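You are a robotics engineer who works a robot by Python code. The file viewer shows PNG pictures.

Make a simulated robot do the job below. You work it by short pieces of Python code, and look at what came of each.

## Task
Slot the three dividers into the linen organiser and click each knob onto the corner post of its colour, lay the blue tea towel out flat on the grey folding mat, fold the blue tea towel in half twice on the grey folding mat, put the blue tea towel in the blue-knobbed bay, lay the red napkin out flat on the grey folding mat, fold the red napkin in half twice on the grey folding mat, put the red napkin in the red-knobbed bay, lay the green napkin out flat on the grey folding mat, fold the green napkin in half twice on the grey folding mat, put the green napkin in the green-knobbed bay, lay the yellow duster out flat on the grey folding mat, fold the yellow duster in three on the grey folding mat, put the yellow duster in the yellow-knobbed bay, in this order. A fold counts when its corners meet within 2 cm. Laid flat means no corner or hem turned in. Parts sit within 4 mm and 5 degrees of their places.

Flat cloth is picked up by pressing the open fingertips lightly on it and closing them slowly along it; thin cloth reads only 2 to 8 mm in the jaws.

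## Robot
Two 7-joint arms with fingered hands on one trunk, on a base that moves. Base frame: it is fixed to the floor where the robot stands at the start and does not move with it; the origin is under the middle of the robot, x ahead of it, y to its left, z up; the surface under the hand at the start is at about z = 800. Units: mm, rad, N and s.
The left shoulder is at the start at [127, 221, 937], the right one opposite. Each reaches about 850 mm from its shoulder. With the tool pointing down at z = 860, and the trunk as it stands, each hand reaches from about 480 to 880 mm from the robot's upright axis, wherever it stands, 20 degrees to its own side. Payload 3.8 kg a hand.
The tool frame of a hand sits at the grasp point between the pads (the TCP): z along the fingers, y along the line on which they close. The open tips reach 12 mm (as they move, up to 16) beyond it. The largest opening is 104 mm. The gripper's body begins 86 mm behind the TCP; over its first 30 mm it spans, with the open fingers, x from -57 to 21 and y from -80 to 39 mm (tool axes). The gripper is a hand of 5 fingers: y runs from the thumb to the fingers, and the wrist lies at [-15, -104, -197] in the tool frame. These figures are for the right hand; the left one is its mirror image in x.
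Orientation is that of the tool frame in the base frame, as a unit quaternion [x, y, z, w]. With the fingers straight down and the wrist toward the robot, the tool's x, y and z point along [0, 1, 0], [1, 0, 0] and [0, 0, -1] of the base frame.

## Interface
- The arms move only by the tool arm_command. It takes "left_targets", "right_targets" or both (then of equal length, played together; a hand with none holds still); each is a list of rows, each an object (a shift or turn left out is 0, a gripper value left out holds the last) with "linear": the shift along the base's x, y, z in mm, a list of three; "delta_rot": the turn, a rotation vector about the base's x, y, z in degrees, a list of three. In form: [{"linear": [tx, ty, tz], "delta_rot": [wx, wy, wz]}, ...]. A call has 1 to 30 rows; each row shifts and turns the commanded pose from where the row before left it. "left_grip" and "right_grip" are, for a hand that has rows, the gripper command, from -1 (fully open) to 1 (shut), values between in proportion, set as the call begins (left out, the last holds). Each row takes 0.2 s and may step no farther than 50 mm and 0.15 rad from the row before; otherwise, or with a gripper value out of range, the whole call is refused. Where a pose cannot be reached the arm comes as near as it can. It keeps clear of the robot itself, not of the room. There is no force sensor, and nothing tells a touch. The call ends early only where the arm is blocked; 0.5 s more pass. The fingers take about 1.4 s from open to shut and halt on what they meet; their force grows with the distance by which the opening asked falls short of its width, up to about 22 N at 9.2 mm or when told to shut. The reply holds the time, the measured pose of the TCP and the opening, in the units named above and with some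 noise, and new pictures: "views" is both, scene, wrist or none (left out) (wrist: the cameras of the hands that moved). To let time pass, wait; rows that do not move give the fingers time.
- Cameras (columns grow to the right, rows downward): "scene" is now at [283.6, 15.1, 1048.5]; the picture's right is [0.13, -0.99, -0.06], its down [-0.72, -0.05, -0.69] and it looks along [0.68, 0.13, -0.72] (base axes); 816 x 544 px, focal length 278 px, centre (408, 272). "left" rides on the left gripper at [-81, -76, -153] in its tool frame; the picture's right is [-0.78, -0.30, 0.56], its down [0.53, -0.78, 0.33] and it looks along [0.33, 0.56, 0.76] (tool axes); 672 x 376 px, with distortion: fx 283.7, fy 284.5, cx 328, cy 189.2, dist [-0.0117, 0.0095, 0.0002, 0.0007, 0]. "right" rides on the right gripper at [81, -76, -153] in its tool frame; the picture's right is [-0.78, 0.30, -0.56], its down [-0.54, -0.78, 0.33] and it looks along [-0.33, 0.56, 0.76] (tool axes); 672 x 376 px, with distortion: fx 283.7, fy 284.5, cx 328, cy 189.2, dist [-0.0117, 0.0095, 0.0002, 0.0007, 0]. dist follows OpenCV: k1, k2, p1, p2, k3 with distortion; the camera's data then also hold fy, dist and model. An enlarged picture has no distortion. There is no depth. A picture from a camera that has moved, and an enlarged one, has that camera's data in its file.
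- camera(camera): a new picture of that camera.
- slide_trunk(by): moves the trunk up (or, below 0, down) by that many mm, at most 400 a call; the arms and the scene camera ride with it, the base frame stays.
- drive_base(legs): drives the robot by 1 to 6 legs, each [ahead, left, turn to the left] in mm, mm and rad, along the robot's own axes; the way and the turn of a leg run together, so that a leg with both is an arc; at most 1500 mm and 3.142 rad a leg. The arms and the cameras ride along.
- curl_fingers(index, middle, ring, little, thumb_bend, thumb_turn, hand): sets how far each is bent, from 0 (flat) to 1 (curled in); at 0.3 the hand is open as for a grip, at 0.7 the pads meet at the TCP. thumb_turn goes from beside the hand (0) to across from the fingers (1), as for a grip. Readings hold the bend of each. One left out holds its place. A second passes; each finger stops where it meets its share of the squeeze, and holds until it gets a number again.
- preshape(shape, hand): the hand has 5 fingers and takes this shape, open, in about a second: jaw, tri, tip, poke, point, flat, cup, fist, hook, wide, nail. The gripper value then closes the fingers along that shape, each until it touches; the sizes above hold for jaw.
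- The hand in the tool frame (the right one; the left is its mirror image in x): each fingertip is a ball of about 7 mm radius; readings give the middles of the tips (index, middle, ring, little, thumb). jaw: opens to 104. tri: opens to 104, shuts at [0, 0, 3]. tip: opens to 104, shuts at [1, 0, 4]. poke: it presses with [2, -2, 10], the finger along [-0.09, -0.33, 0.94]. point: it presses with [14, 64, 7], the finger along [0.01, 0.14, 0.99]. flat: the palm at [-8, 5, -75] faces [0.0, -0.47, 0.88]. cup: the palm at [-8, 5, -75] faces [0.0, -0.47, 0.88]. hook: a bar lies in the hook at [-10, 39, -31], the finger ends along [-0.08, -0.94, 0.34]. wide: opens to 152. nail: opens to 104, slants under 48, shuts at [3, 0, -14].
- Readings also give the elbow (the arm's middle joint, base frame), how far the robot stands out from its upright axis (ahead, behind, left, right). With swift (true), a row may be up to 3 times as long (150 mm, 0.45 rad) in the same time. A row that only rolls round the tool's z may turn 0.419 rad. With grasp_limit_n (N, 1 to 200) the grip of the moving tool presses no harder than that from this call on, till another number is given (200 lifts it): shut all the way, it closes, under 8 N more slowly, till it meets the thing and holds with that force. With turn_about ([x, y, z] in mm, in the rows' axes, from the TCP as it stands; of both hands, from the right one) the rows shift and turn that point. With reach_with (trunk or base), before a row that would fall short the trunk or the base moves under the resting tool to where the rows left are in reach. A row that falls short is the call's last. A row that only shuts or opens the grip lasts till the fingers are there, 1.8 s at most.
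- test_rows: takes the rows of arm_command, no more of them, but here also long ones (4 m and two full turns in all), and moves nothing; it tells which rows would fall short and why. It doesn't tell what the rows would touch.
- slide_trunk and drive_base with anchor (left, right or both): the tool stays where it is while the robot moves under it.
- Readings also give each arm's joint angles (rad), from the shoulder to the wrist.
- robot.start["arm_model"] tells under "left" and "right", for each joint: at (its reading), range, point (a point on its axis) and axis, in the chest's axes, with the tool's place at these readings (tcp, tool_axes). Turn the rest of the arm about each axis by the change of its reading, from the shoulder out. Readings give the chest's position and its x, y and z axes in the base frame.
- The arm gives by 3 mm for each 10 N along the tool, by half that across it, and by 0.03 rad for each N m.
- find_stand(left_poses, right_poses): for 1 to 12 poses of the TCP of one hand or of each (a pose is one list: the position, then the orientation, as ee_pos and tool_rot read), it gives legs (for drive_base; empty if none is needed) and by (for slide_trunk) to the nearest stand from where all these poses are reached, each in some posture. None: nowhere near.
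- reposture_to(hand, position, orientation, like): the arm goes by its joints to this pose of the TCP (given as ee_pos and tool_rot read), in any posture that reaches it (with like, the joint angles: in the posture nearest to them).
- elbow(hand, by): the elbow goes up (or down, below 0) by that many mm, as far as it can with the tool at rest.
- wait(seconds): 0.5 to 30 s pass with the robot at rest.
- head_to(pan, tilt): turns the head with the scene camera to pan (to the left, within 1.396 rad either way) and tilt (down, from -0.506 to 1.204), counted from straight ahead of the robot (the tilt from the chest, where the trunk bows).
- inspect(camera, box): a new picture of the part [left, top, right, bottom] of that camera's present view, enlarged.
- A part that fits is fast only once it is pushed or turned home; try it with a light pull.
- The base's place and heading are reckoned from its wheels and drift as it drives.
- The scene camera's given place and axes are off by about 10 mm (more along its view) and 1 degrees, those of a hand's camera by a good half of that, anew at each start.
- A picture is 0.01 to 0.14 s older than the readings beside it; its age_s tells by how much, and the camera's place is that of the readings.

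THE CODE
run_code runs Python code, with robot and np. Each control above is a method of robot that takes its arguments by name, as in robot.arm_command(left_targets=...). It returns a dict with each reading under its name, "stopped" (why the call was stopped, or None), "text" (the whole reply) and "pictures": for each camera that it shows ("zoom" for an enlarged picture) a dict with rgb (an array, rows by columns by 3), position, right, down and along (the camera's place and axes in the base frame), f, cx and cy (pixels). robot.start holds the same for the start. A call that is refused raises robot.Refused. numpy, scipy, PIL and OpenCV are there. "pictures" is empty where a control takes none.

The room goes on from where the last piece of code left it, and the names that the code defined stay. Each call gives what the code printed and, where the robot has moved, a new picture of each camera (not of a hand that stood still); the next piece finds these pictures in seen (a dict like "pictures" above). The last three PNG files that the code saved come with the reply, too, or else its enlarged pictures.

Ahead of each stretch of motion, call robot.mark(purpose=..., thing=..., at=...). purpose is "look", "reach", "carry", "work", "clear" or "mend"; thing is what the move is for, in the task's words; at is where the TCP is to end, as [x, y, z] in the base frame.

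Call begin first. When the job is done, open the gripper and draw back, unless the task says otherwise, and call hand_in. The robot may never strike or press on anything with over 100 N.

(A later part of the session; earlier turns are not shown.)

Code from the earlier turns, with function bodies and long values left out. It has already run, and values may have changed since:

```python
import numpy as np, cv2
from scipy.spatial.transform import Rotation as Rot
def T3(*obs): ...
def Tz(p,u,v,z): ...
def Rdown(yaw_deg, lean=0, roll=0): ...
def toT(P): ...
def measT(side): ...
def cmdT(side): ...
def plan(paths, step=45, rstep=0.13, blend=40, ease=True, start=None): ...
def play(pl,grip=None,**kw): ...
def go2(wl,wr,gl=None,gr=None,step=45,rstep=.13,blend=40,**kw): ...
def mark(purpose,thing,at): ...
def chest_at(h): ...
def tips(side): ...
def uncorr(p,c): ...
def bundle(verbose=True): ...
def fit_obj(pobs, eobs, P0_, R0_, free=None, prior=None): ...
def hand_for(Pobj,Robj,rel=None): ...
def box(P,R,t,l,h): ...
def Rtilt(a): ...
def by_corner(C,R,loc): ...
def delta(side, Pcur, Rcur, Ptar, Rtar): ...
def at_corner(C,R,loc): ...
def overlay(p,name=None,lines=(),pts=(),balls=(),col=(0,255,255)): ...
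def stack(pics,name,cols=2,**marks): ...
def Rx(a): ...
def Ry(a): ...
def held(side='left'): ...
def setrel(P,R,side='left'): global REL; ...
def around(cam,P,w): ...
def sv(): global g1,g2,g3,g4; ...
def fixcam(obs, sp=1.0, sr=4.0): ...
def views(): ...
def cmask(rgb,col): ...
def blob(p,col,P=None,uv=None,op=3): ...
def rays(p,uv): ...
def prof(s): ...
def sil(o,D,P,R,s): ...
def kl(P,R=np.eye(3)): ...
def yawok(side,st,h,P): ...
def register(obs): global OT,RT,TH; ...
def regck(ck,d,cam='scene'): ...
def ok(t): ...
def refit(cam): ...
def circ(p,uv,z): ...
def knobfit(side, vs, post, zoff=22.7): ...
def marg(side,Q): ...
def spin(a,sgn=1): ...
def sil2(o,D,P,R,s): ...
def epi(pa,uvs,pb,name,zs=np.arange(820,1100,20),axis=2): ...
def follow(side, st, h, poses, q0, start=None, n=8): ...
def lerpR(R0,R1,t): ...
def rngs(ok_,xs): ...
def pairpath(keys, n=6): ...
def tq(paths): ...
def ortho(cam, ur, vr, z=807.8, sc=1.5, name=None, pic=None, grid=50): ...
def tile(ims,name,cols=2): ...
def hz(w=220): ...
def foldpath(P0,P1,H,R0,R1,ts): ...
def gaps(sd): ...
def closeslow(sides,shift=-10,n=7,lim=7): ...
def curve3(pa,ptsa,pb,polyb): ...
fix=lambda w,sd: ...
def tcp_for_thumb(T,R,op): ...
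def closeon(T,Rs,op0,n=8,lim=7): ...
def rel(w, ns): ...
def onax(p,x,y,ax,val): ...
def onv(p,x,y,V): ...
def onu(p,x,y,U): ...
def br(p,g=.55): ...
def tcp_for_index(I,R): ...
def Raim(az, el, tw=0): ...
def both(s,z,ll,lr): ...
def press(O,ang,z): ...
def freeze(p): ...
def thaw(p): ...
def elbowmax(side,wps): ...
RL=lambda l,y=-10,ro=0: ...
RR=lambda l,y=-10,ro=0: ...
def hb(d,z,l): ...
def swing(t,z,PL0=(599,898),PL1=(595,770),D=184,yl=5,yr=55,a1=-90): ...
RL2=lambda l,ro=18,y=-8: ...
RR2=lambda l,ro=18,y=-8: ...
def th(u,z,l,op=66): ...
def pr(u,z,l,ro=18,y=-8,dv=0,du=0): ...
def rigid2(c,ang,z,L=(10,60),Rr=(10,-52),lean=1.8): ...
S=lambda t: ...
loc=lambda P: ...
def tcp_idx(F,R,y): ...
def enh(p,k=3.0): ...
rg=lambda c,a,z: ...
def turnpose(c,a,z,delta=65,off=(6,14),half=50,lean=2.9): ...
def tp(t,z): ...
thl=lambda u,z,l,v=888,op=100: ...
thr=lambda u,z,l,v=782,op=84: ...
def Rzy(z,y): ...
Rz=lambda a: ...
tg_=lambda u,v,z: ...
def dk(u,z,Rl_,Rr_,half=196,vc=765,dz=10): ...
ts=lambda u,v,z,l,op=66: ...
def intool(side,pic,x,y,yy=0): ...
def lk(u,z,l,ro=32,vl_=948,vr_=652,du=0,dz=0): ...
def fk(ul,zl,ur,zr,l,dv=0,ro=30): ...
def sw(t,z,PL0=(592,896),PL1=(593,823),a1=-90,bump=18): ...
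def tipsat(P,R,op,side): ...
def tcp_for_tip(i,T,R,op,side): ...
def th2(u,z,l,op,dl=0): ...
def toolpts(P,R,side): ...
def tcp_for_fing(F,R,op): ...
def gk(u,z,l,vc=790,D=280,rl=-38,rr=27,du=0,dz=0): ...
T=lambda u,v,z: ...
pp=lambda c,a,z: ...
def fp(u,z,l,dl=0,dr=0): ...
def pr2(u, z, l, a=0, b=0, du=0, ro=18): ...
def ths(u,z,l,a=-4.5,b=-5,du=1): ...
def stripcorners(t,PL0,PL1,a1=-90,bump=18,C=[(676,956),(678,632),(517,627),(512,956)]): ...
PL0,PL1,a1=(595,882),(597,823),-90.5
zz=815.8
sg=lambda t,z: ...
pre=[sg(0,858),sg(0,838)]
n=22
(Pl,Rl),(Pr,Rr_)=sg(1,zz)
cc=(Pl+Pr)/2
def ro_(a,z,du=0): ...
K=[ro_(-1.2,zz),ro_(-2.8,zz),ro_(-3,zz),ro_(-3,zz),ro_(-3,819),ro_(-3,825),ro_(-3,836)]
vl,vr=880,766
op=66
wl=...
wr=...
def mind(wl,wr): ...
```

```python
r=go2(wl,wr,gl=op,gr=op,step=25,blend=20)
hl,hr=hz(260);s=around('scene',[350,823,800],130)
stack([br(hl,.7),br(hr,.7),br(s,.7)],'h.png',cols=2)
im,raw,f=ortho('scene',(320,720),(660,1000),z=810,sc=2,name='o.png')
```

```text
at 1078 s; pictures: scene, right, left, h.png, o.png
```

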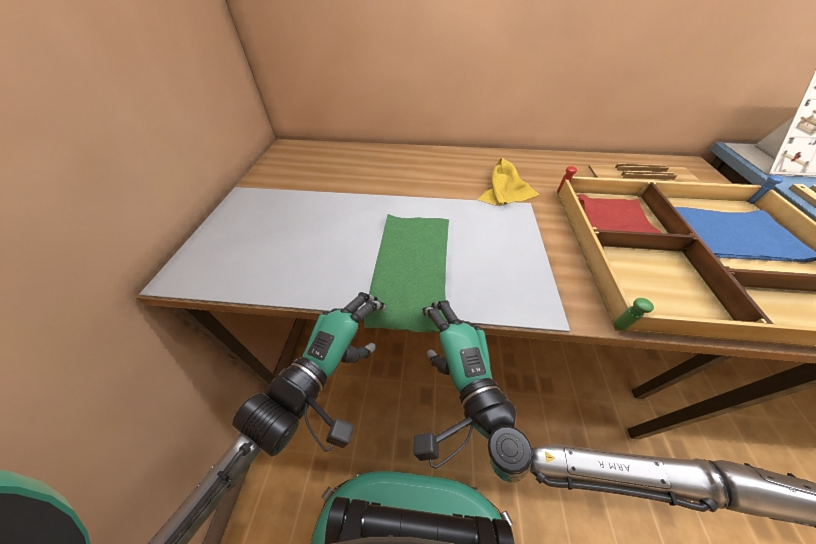

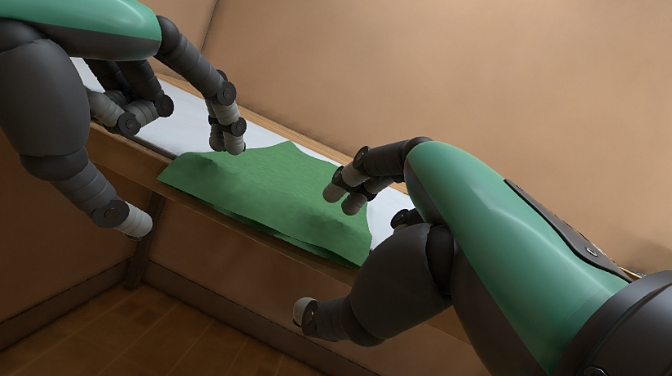

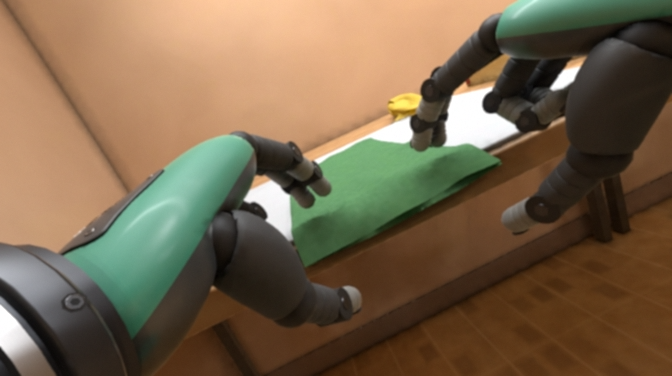

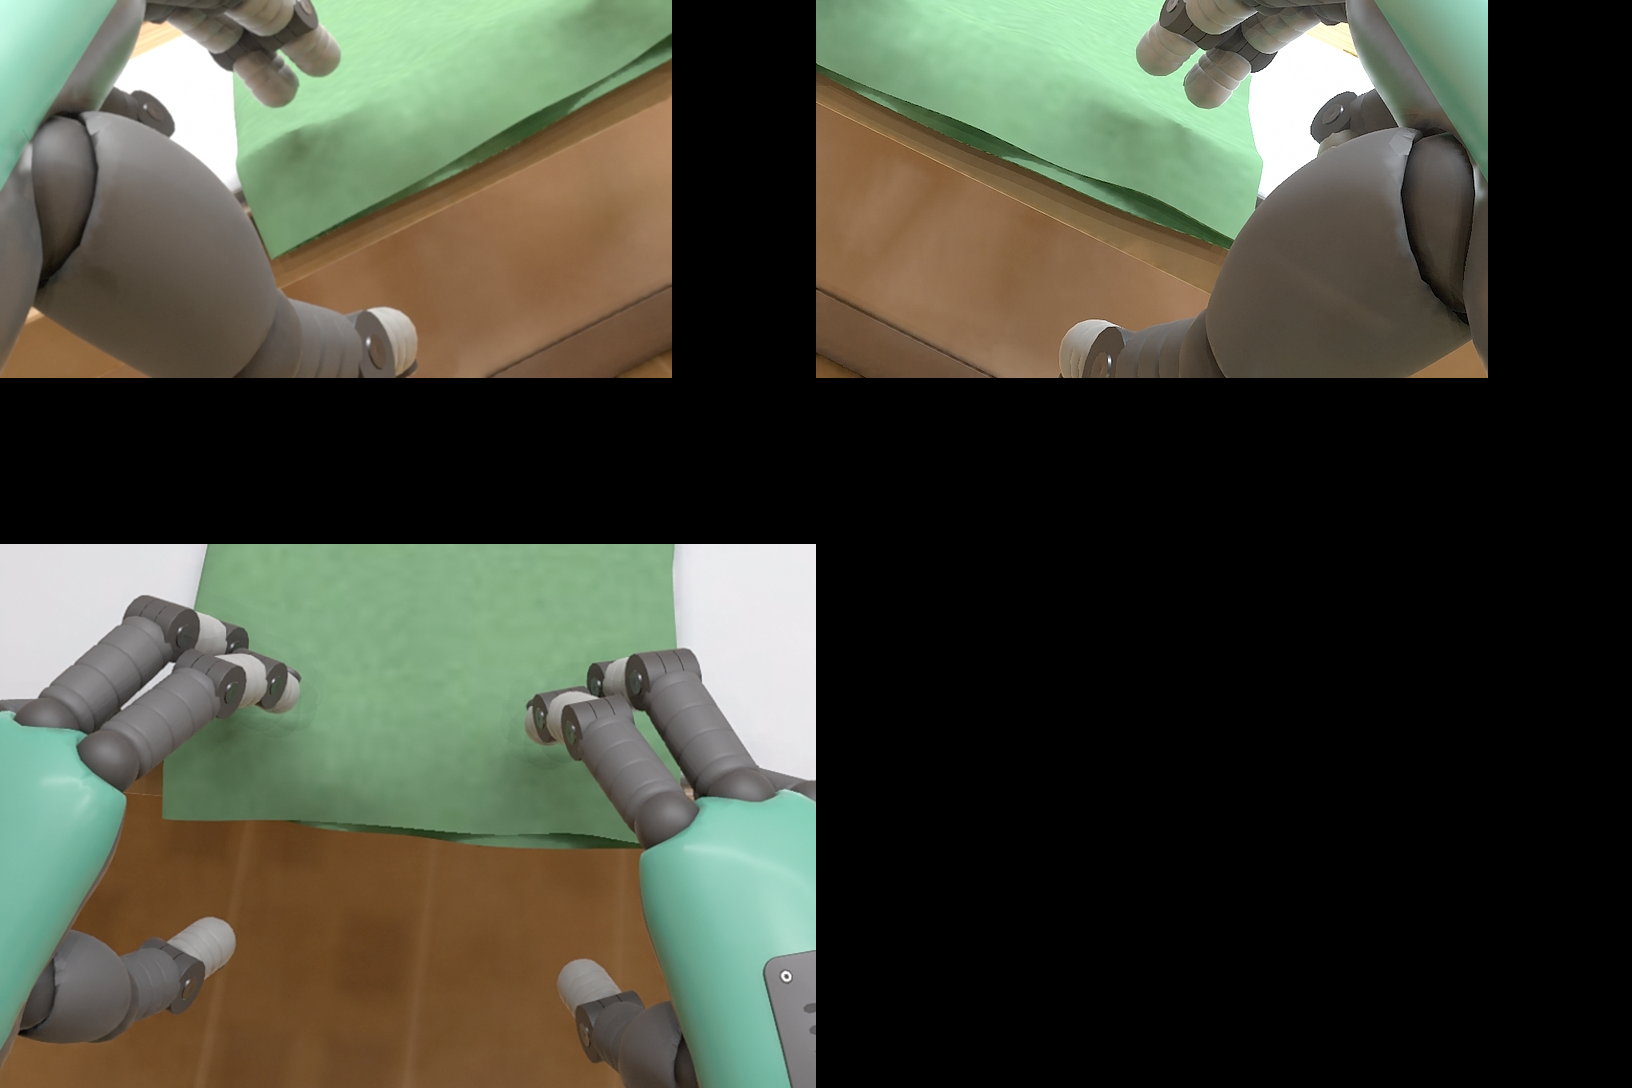

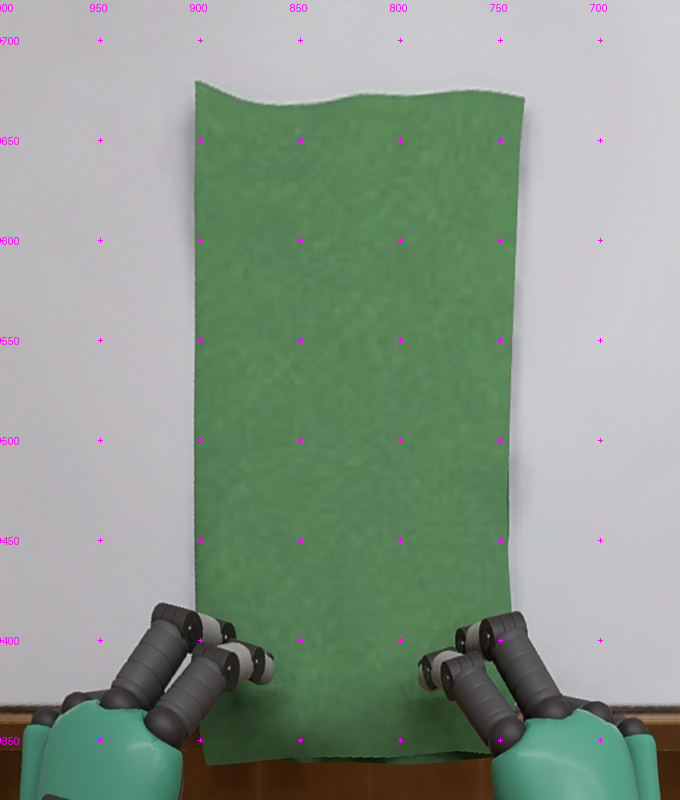

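```python
print('crease corner',T3((s,163,276),(hl,275,259)))
_=curve3(hr,[(400,243),(350,230),(280,200),(200,166),(100,122)],s,[(645,305),(560,305),(480,303),(400,294),(300,280)])
_=curve3(hl,[(330,233),(400,201)],s,[(163,276),(240,277),(300,280),(400,294)])
zl=around('left',[350,750,795],100);stack([br(zl,.7)],'h.png',cols=1)
```

```text
crease corner (array([347.56, 901.16, 790.73]), [0.3, 0.3])
(400, 243) [  2. 645. 305.] [349.8 749.7 794.3]
(350, 230) [  0. 613. 305.] [351.2 761.1 790.5]
(280, 200) [  0. 547. 305.] [349.5 781.6 790.3]
(200, 166) [  0. 470. 302.] [348.6 805.3 789.5]
(100, 122) [  0. 371. 290.] [351.1 836.4 787.1]
(330, 233) [  0. 218. 277.] [349.6 884.5 789.6]
(400, 201) [  0. 288. 279.] [351.6 862.9 788.1]
at 1078 s; pictures: h.png
```

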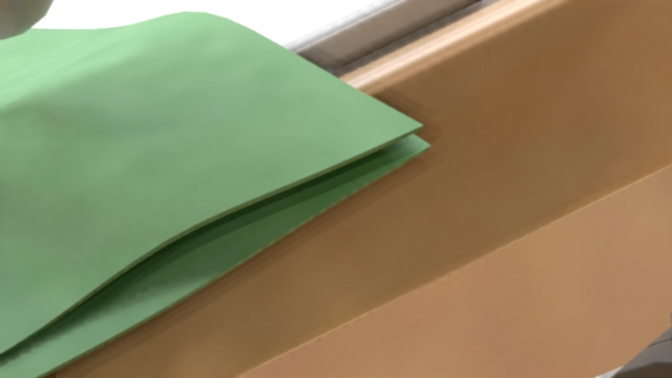

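```python
eL=toT(tips('left'))[4]-[314,vl,774];eR=toT(tips('right'))[4]-[314,vr,774];print(eL,eR)
def th3(u,z,l,op,dl=0,dr=0):
    a,b=th(u,z,l,op);return (a[0]+[dl,0,0],a[1]),(b[0]+[dr,0,0],b[1])
dl,dr=float(np.clip(-eL[0],0,2.5)),float(np.clip(-eR[0],-1,2))
K=[th3(336,771,44,op,dl,dr),th3(352.3,773,44,op,dl,dr),th3(352.8,790,42,op,dl,dr),th3(353,803,38,op,dl,dr),th3(354,812,33,op,dl,dr),th3(360,820,28,op,dl+1,dr)]
print(tq({'left':[k[0] for k in K],'right':[k[1] for k in K]}))
r=go2([k[0] for k in K],[k[1] for k in K],step=10,blend=5)
print(np.round(toT(tips('left')),1)[[0,1,4]],np.round(toT(tips('right')),1)[[0,1,4]])
a=around('right',[358,vl,826],130);b=around('left',[360,vr,826],130);c=around('scene',[360,823,825],130)
stack([br(a,.7),br(b,.7),br(c,.7)],'h.png',cols=2)
```

```text
[-2.18  1.67  0.65] [-2.89  0.09 -0.01]
every row is in reach
[[432.2 862.6 861.1]
 [436.3 877.9 856.3]
 [362.  881.1 821.4]] [[429.2 785.7 859.5]
 [434.3 768.6 854.3]
 [361.1 766.8 819.1]]
at 1081 s; pictures: scene, right, left, h.png
```

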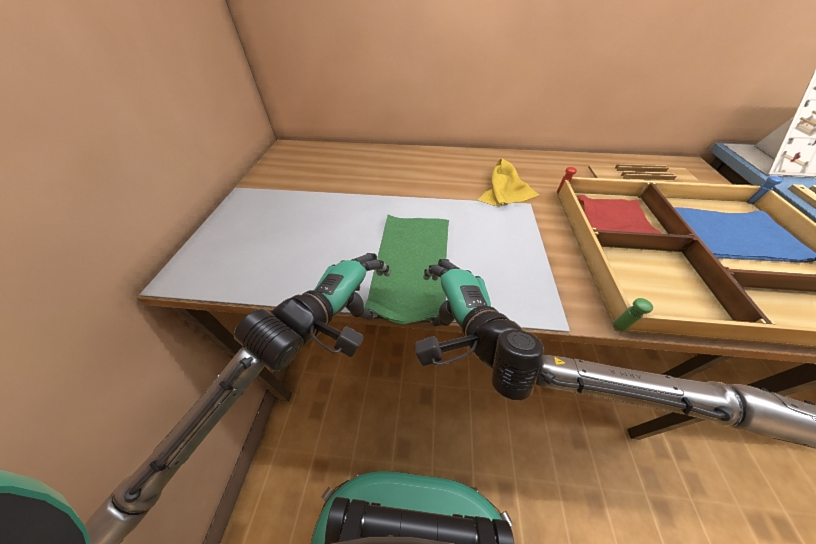

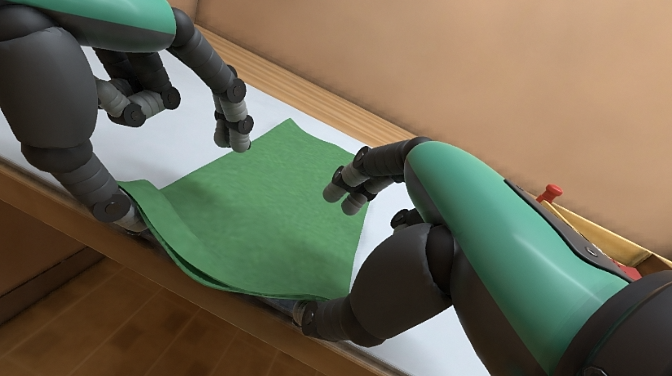

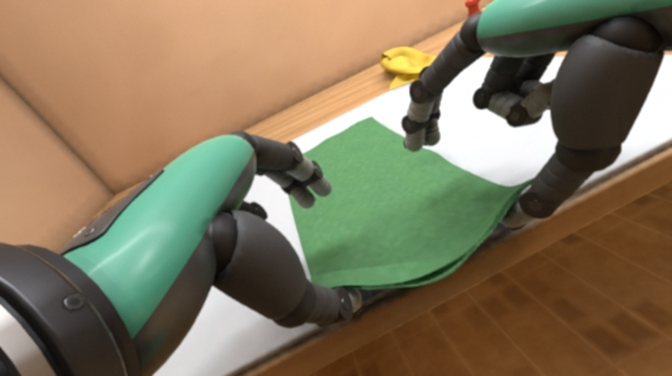

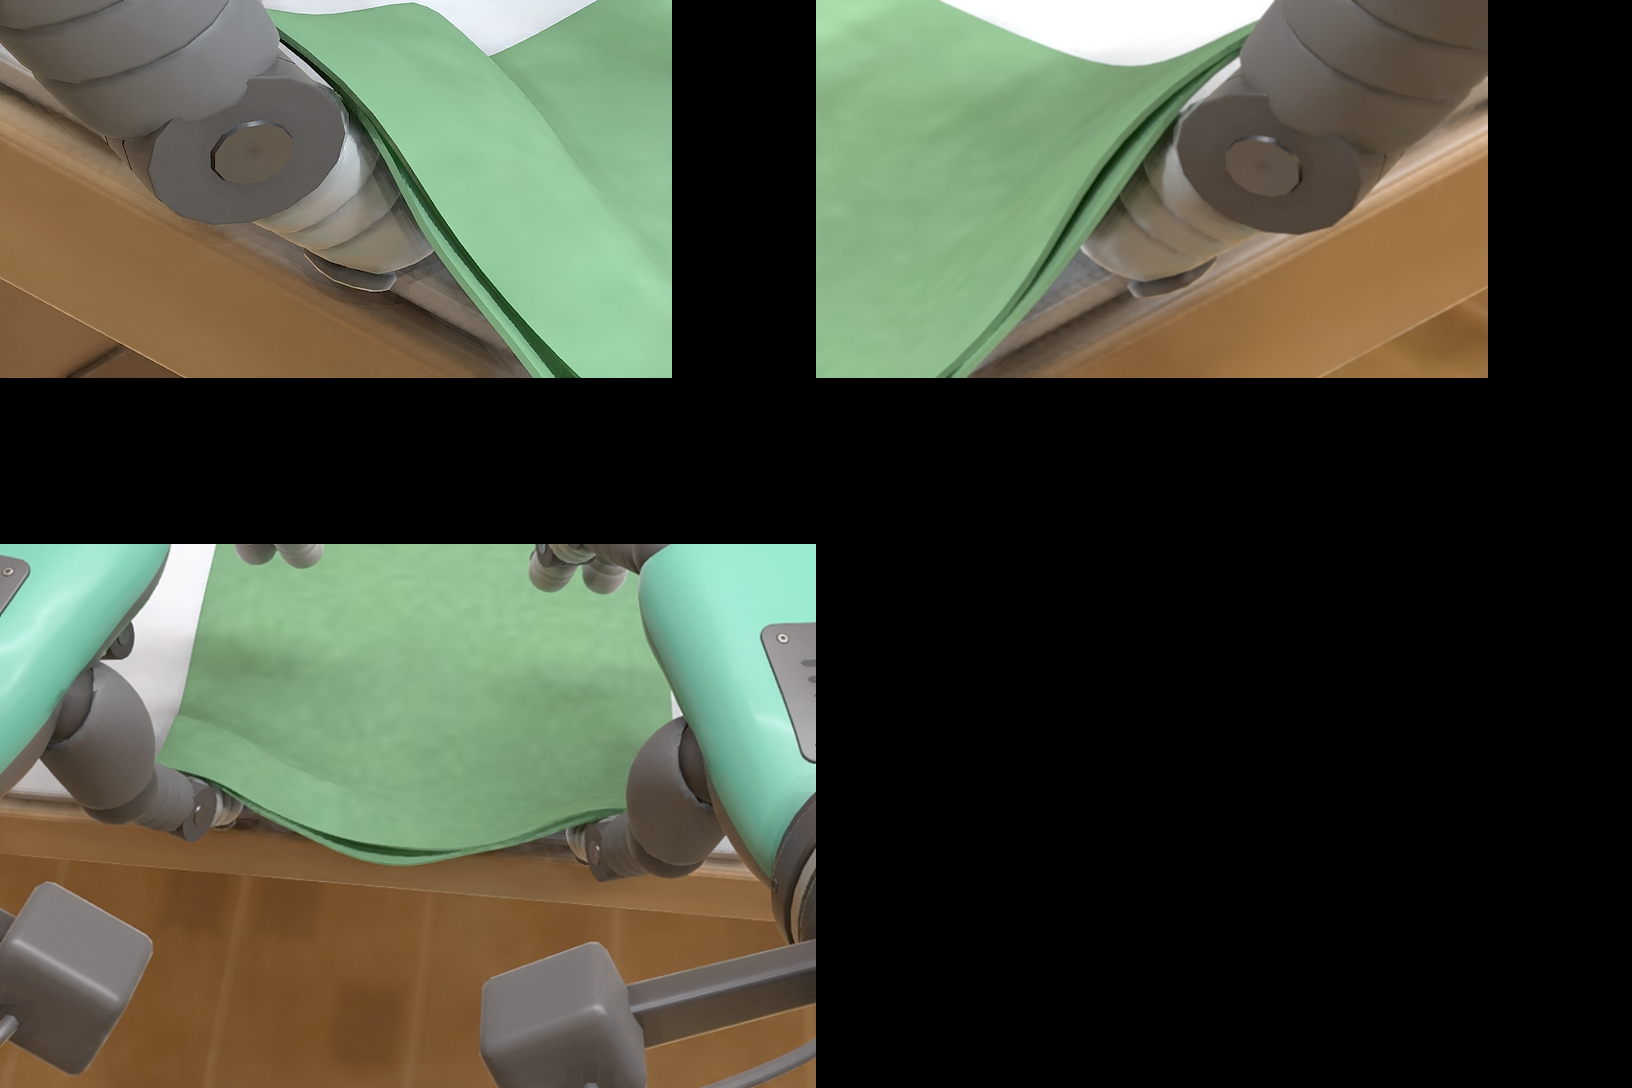

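```python
r=closeon({'left':[366.5,vl,822],'right':[367.5,vr,822]},{'left':RL2(27),'right':RR2(27)},op,n=8,lim=12)
r=play({sd:[cmdT(sd)]*3 for sd in ('left','right')},{'left':0,'right':0},grasp_limit_n=12)
print(gaps('left'),gaps('right'),measT('left')[0],measT('right')[0])
a=around('right',[370,vl,828],130);b=around('left',[368,vr,828],130)
stack([br(x,.7) for x in [a,b]+hz(200)],'h.png',cols=2)
im,raw,f=ortho('scene',(320,720),(660,1000),z=810,sc=2,name='o.png')
```

```text
[16.3 15.5] [15.1 16.5] [371.46 881.55 827.9 ] [370.88 766.69 829.2 ]
at 1084 s; pictures: scene, right, left, h.png, o.png
```

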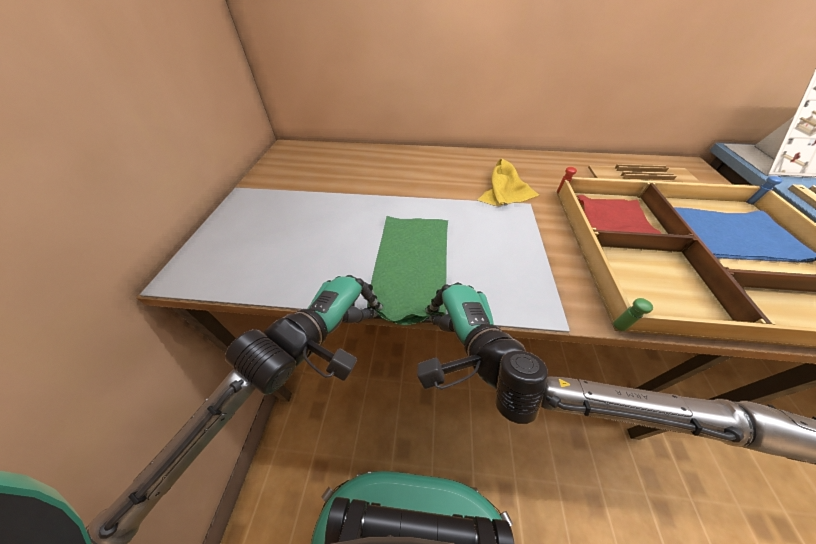

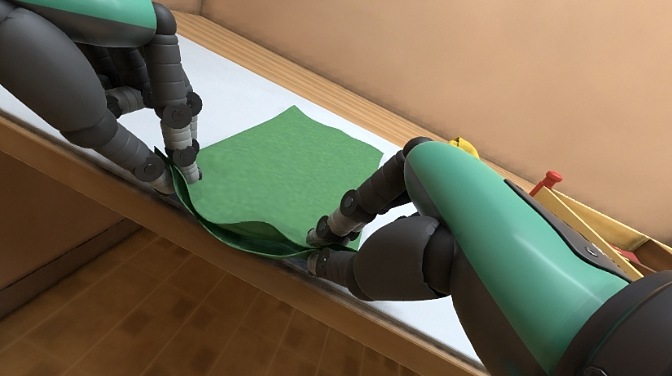

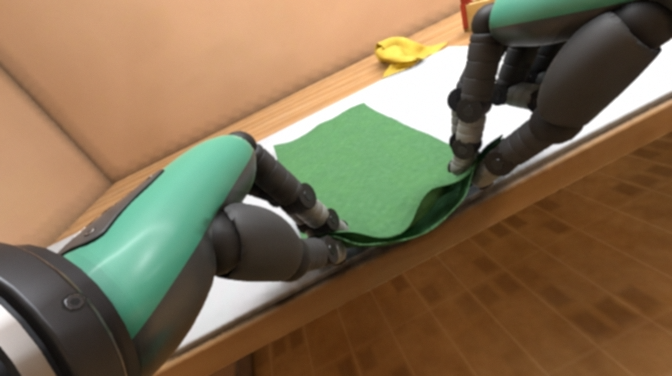

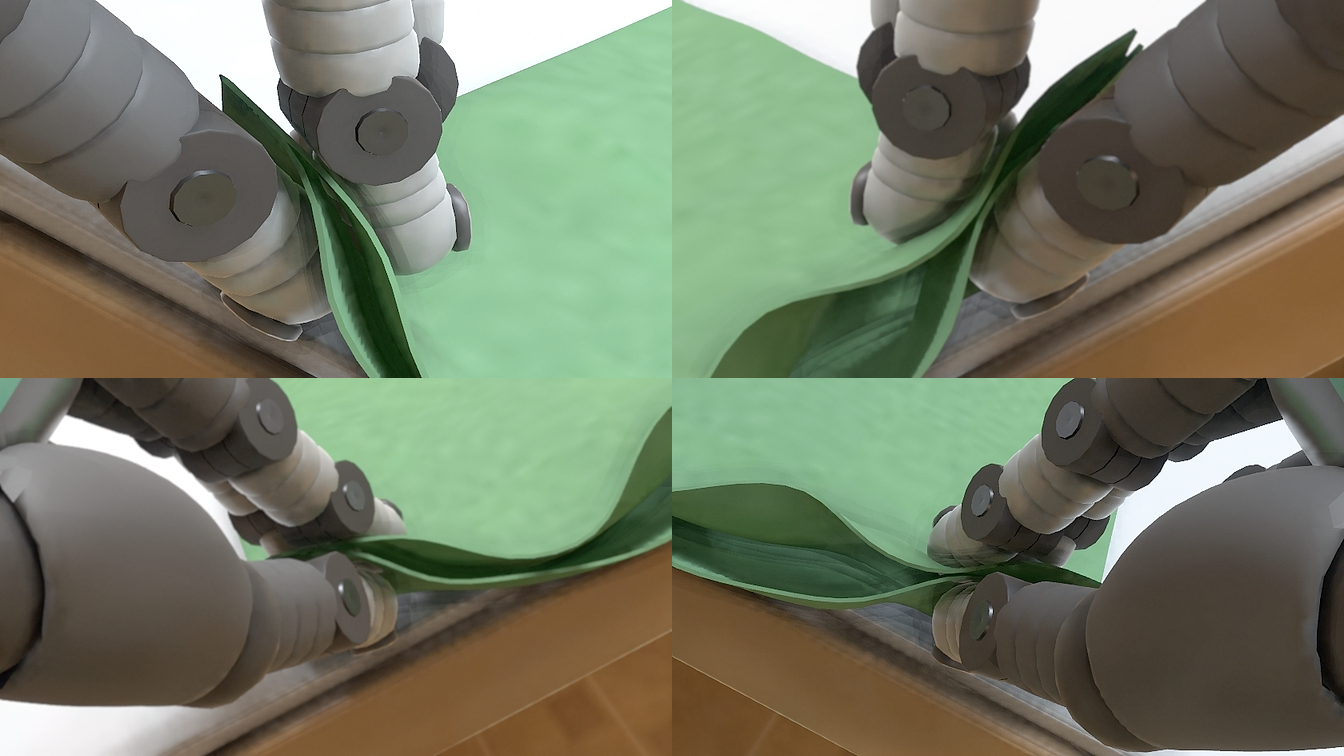

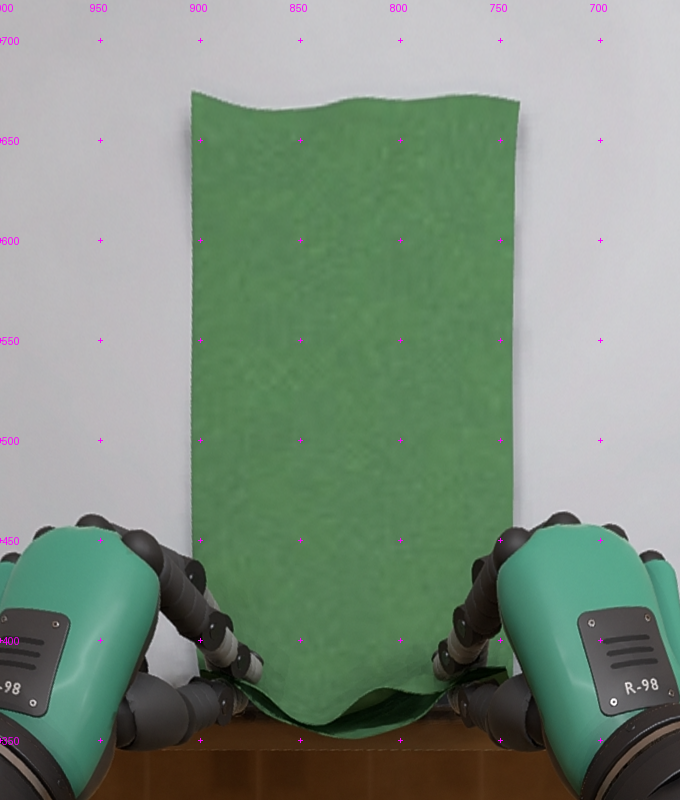

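```python
vl,vr=cmdT('left')[0][1],cmdT('right')[0][1];print(vl,vr)
mark('work','green napkin',[645,823,830])
K=[pr2(398,858,25,1.5,-1.5),pr2(452,910,18,3,-3),pr2(510,948,8,3.5,-3.5),pr2(548,938,2,3.5,-3.5),pr2(580,918,-1,3.5,-3.5),pr2(608,884,-3,3.5,-3.5)]
print(tq({'left':[k[0] for k in K],'right':[k[1] for k in K]}))
r=go2([k[0] for k in K],[k[1] for k in K],step=22,blend=25)
print(gaps('left'),gaps('right'),measT('left')[0],measT('right')[0])
Pl,Pr=measT('left')[0],measT('right')[0]
a=around('right',Pl+[20,0,-20],190);b=around('left',Pr+[20,0,-20],190);s=around('scene',(Pl+Pr)/2+[-20,0,-30],130)
stack([br(a,.7),br(b,.7),br(s,.7)],'h.png',cols=2)
im,raw,f=ortho('scene',(440,760),(660,1000),z=812,sc=2,name='o.png')
```

```text
880.0584403435238 765.9415596564771
every row is in reach
[13.5 13.3] [16.  14.8] [606.98 883.65 883.5 ] [606.81 762.73 884.9 ]
at 1088 s; pictures: scene, right, left, h.png, o.png
```

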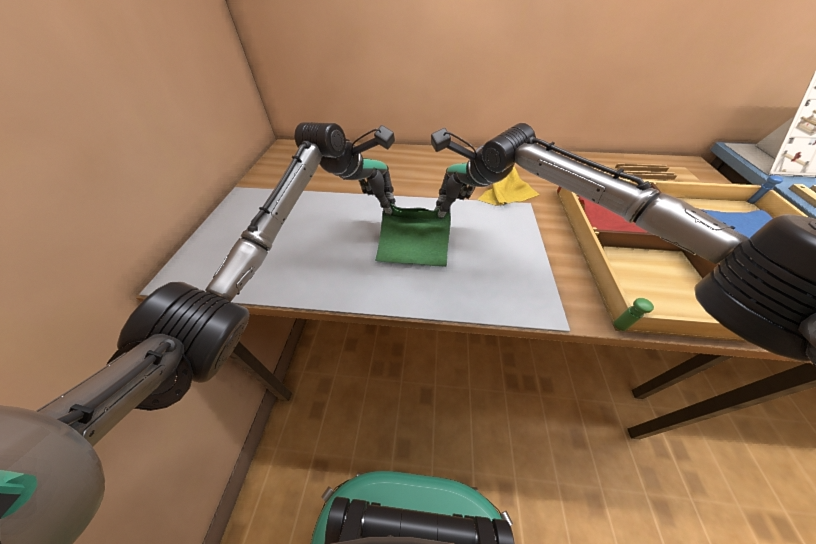

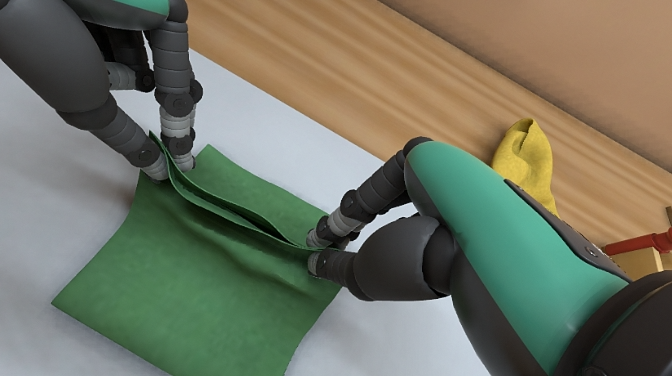

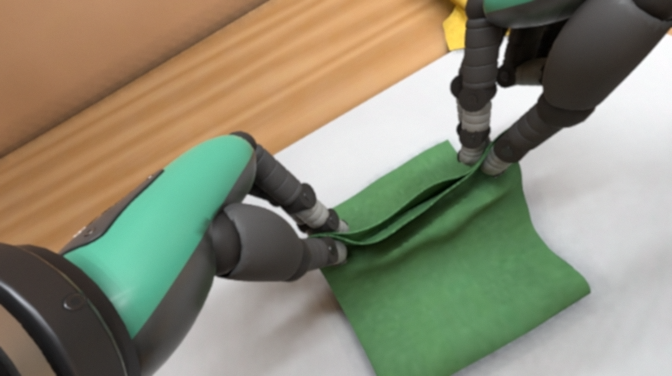

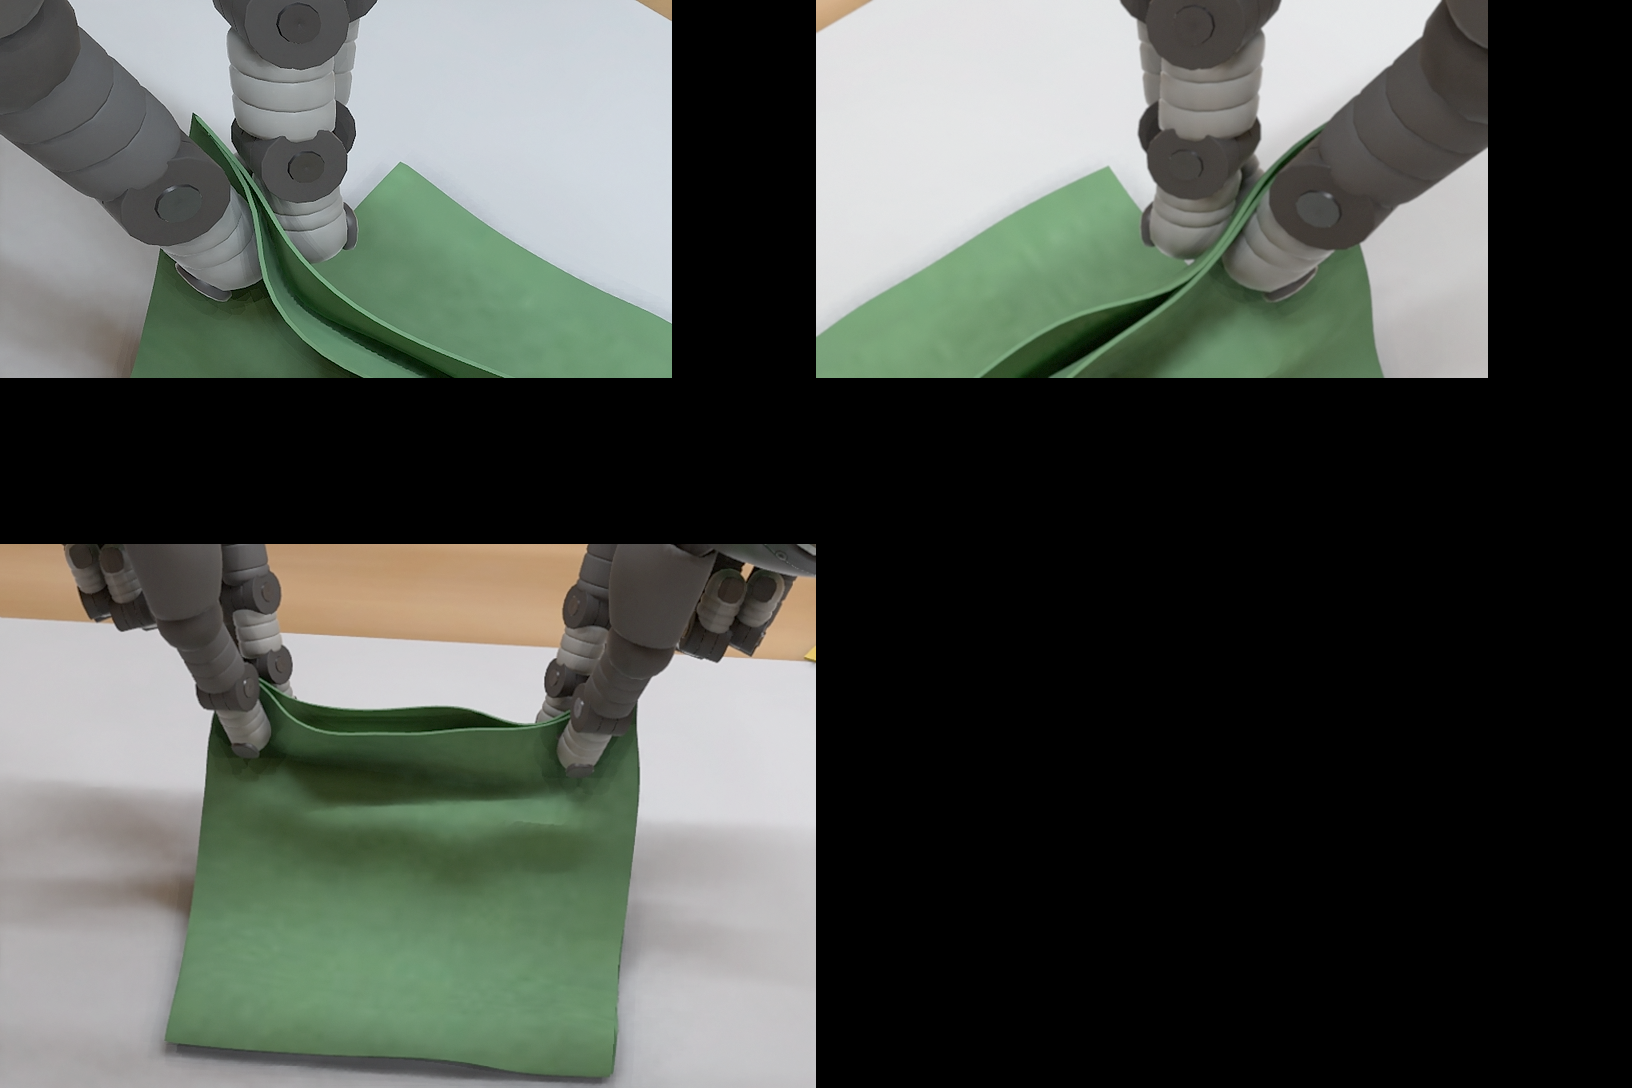

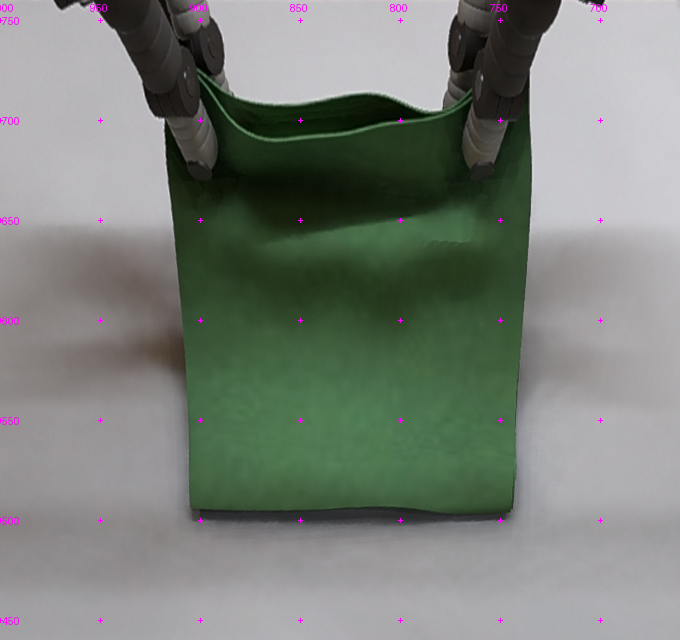

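```python
print('far hem corner',Tz(b,293,166,811),'far crease corner',Tz(a,402,163,817))
K=[pr2(630,853,-5,6,-3.5),pr2(645,830.5,-6,7.5,-4,du=.5)]
print(tq({'left':[k[0] for k in K],'right':[k[1] for k in K]}))
r=go2([k[0] for k in K],[k[1] for k in K],step=12,blend=15)
print(gaps('left'),gaps('right'),measT('left')[0],measT('right')[0])
Pl,Pr=measT('left')[0],measT('right')[0]
a=around('right',Pl+[0,0,-10],190);b=around('left',Pr+[0,0,-10],190);s=around('scene',(Pl+Pr)/2+[-50,0,-10],130)
stack([br(a,.7),br(b,.7),br(s,.7)],'h.png',cols=2)
im,raw,f=ortho('scene',(440,760),(660,1000),z=812,sc=2,name='o.png')
```

```text
far hem corner [665.92 739.45 811.  ] far crease corner [664.83 900.64 817.  ]
every row is in reach
[13.5 13.3] [16.  14.8] [644.52 886.54 830.3 ] [641.82 764.   829.7 ]
at 1090 s; pictures: scene, right, left, h.png, o.png
```

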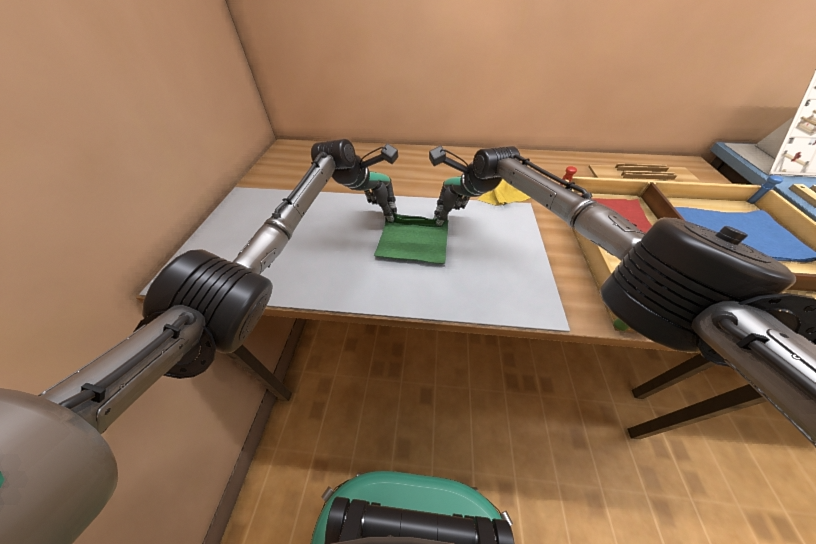

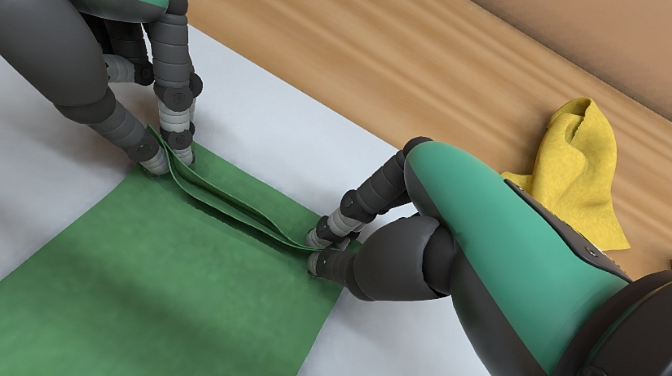

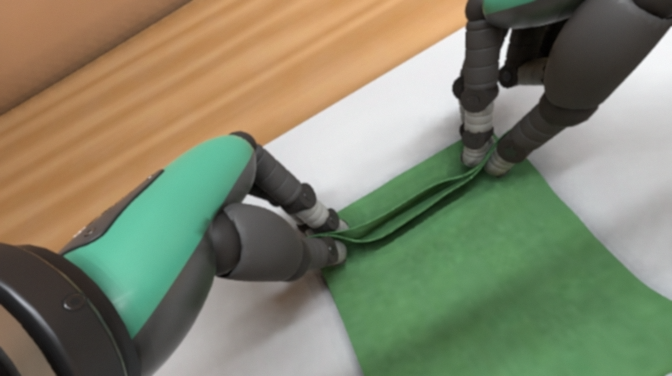

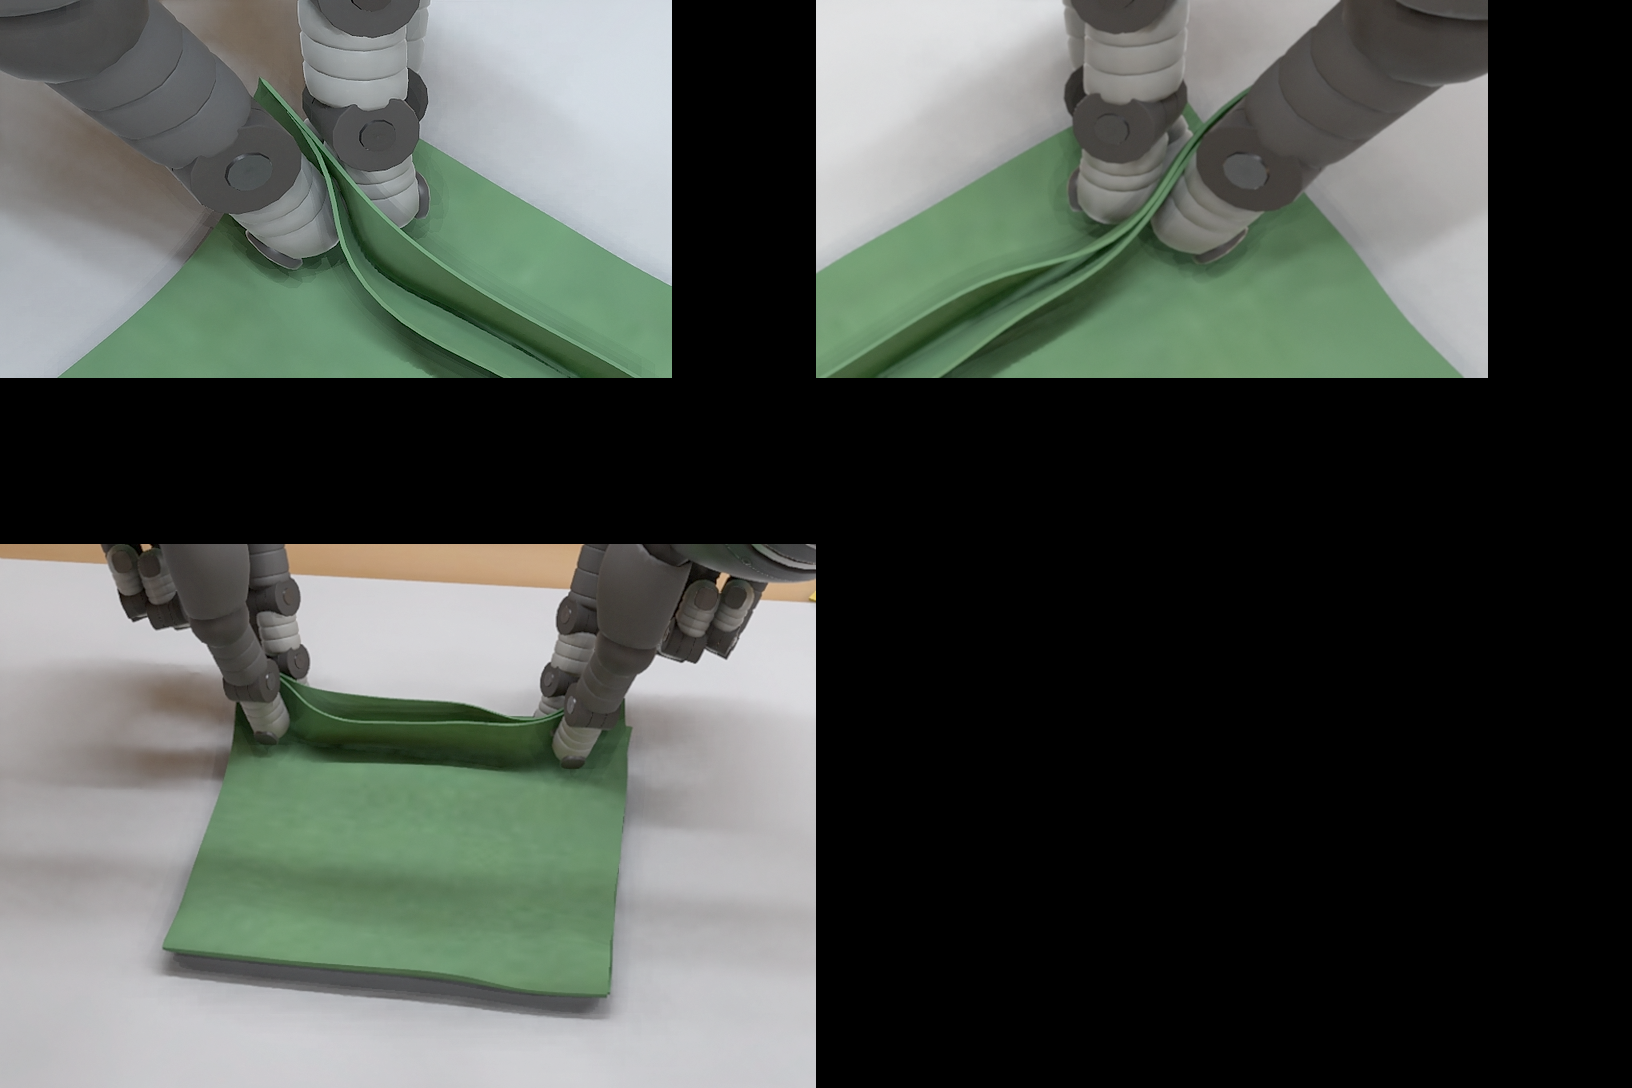

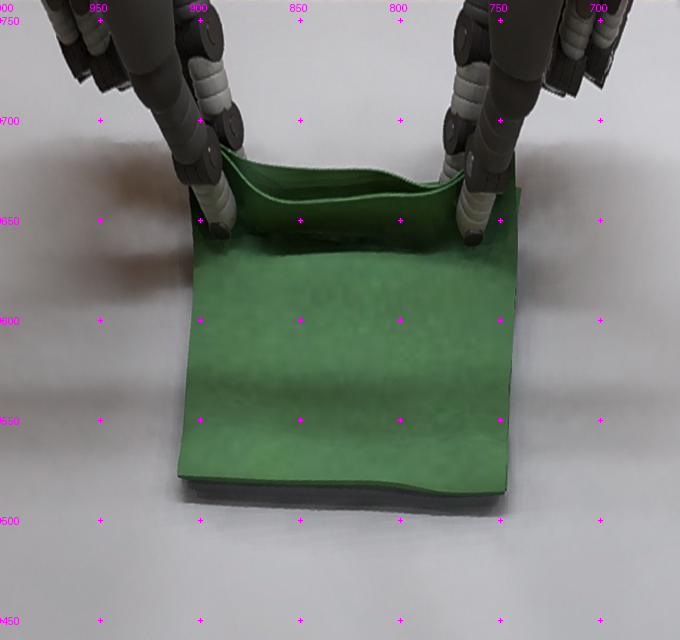

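```python
op=28
ths2=lambda u,z,l:ths(u,z,l,a=8.5,b=-5,du=0)
K=[(cmdT('left'),cmdT('right')),pr2(646,831,-5,8,-4.5),pr2(651,831.5,-3,8,-4.5),ths2(637,828.5,0),ths2(645,828,4),ths2(654,827,8),ths2(662,827,12),ths2(668,829,15),ths2(670,837,16),ths2(665,852,15)]
print(tq({'left':[k[0] for k in K],'right':[k[1] for k in K]}))
mark('clear','green napkin',[686,824,860])
r=play({'left':[k[0] for k in K],'right':[k[1] for k in K]},{'left':op,'right':op},grasp_limit_n=200)
a=around('right',[668,900,815],130);b=around('left',[668,742,813],130);d=around('right',[668,742,813],130);s=around('scene',[590,822,815],130)
stack([br(a,.7),br(b,.7),br(s,.7),br(d,.7)],'h.png',cols=2)
im,raw,f=ortho('scene',(460,720),(700,960),z=813,sc=3,name='o.png')
```

```text
every row is in reach
at 1093 s; pictures: scene, right, left, h.png, o.png
```

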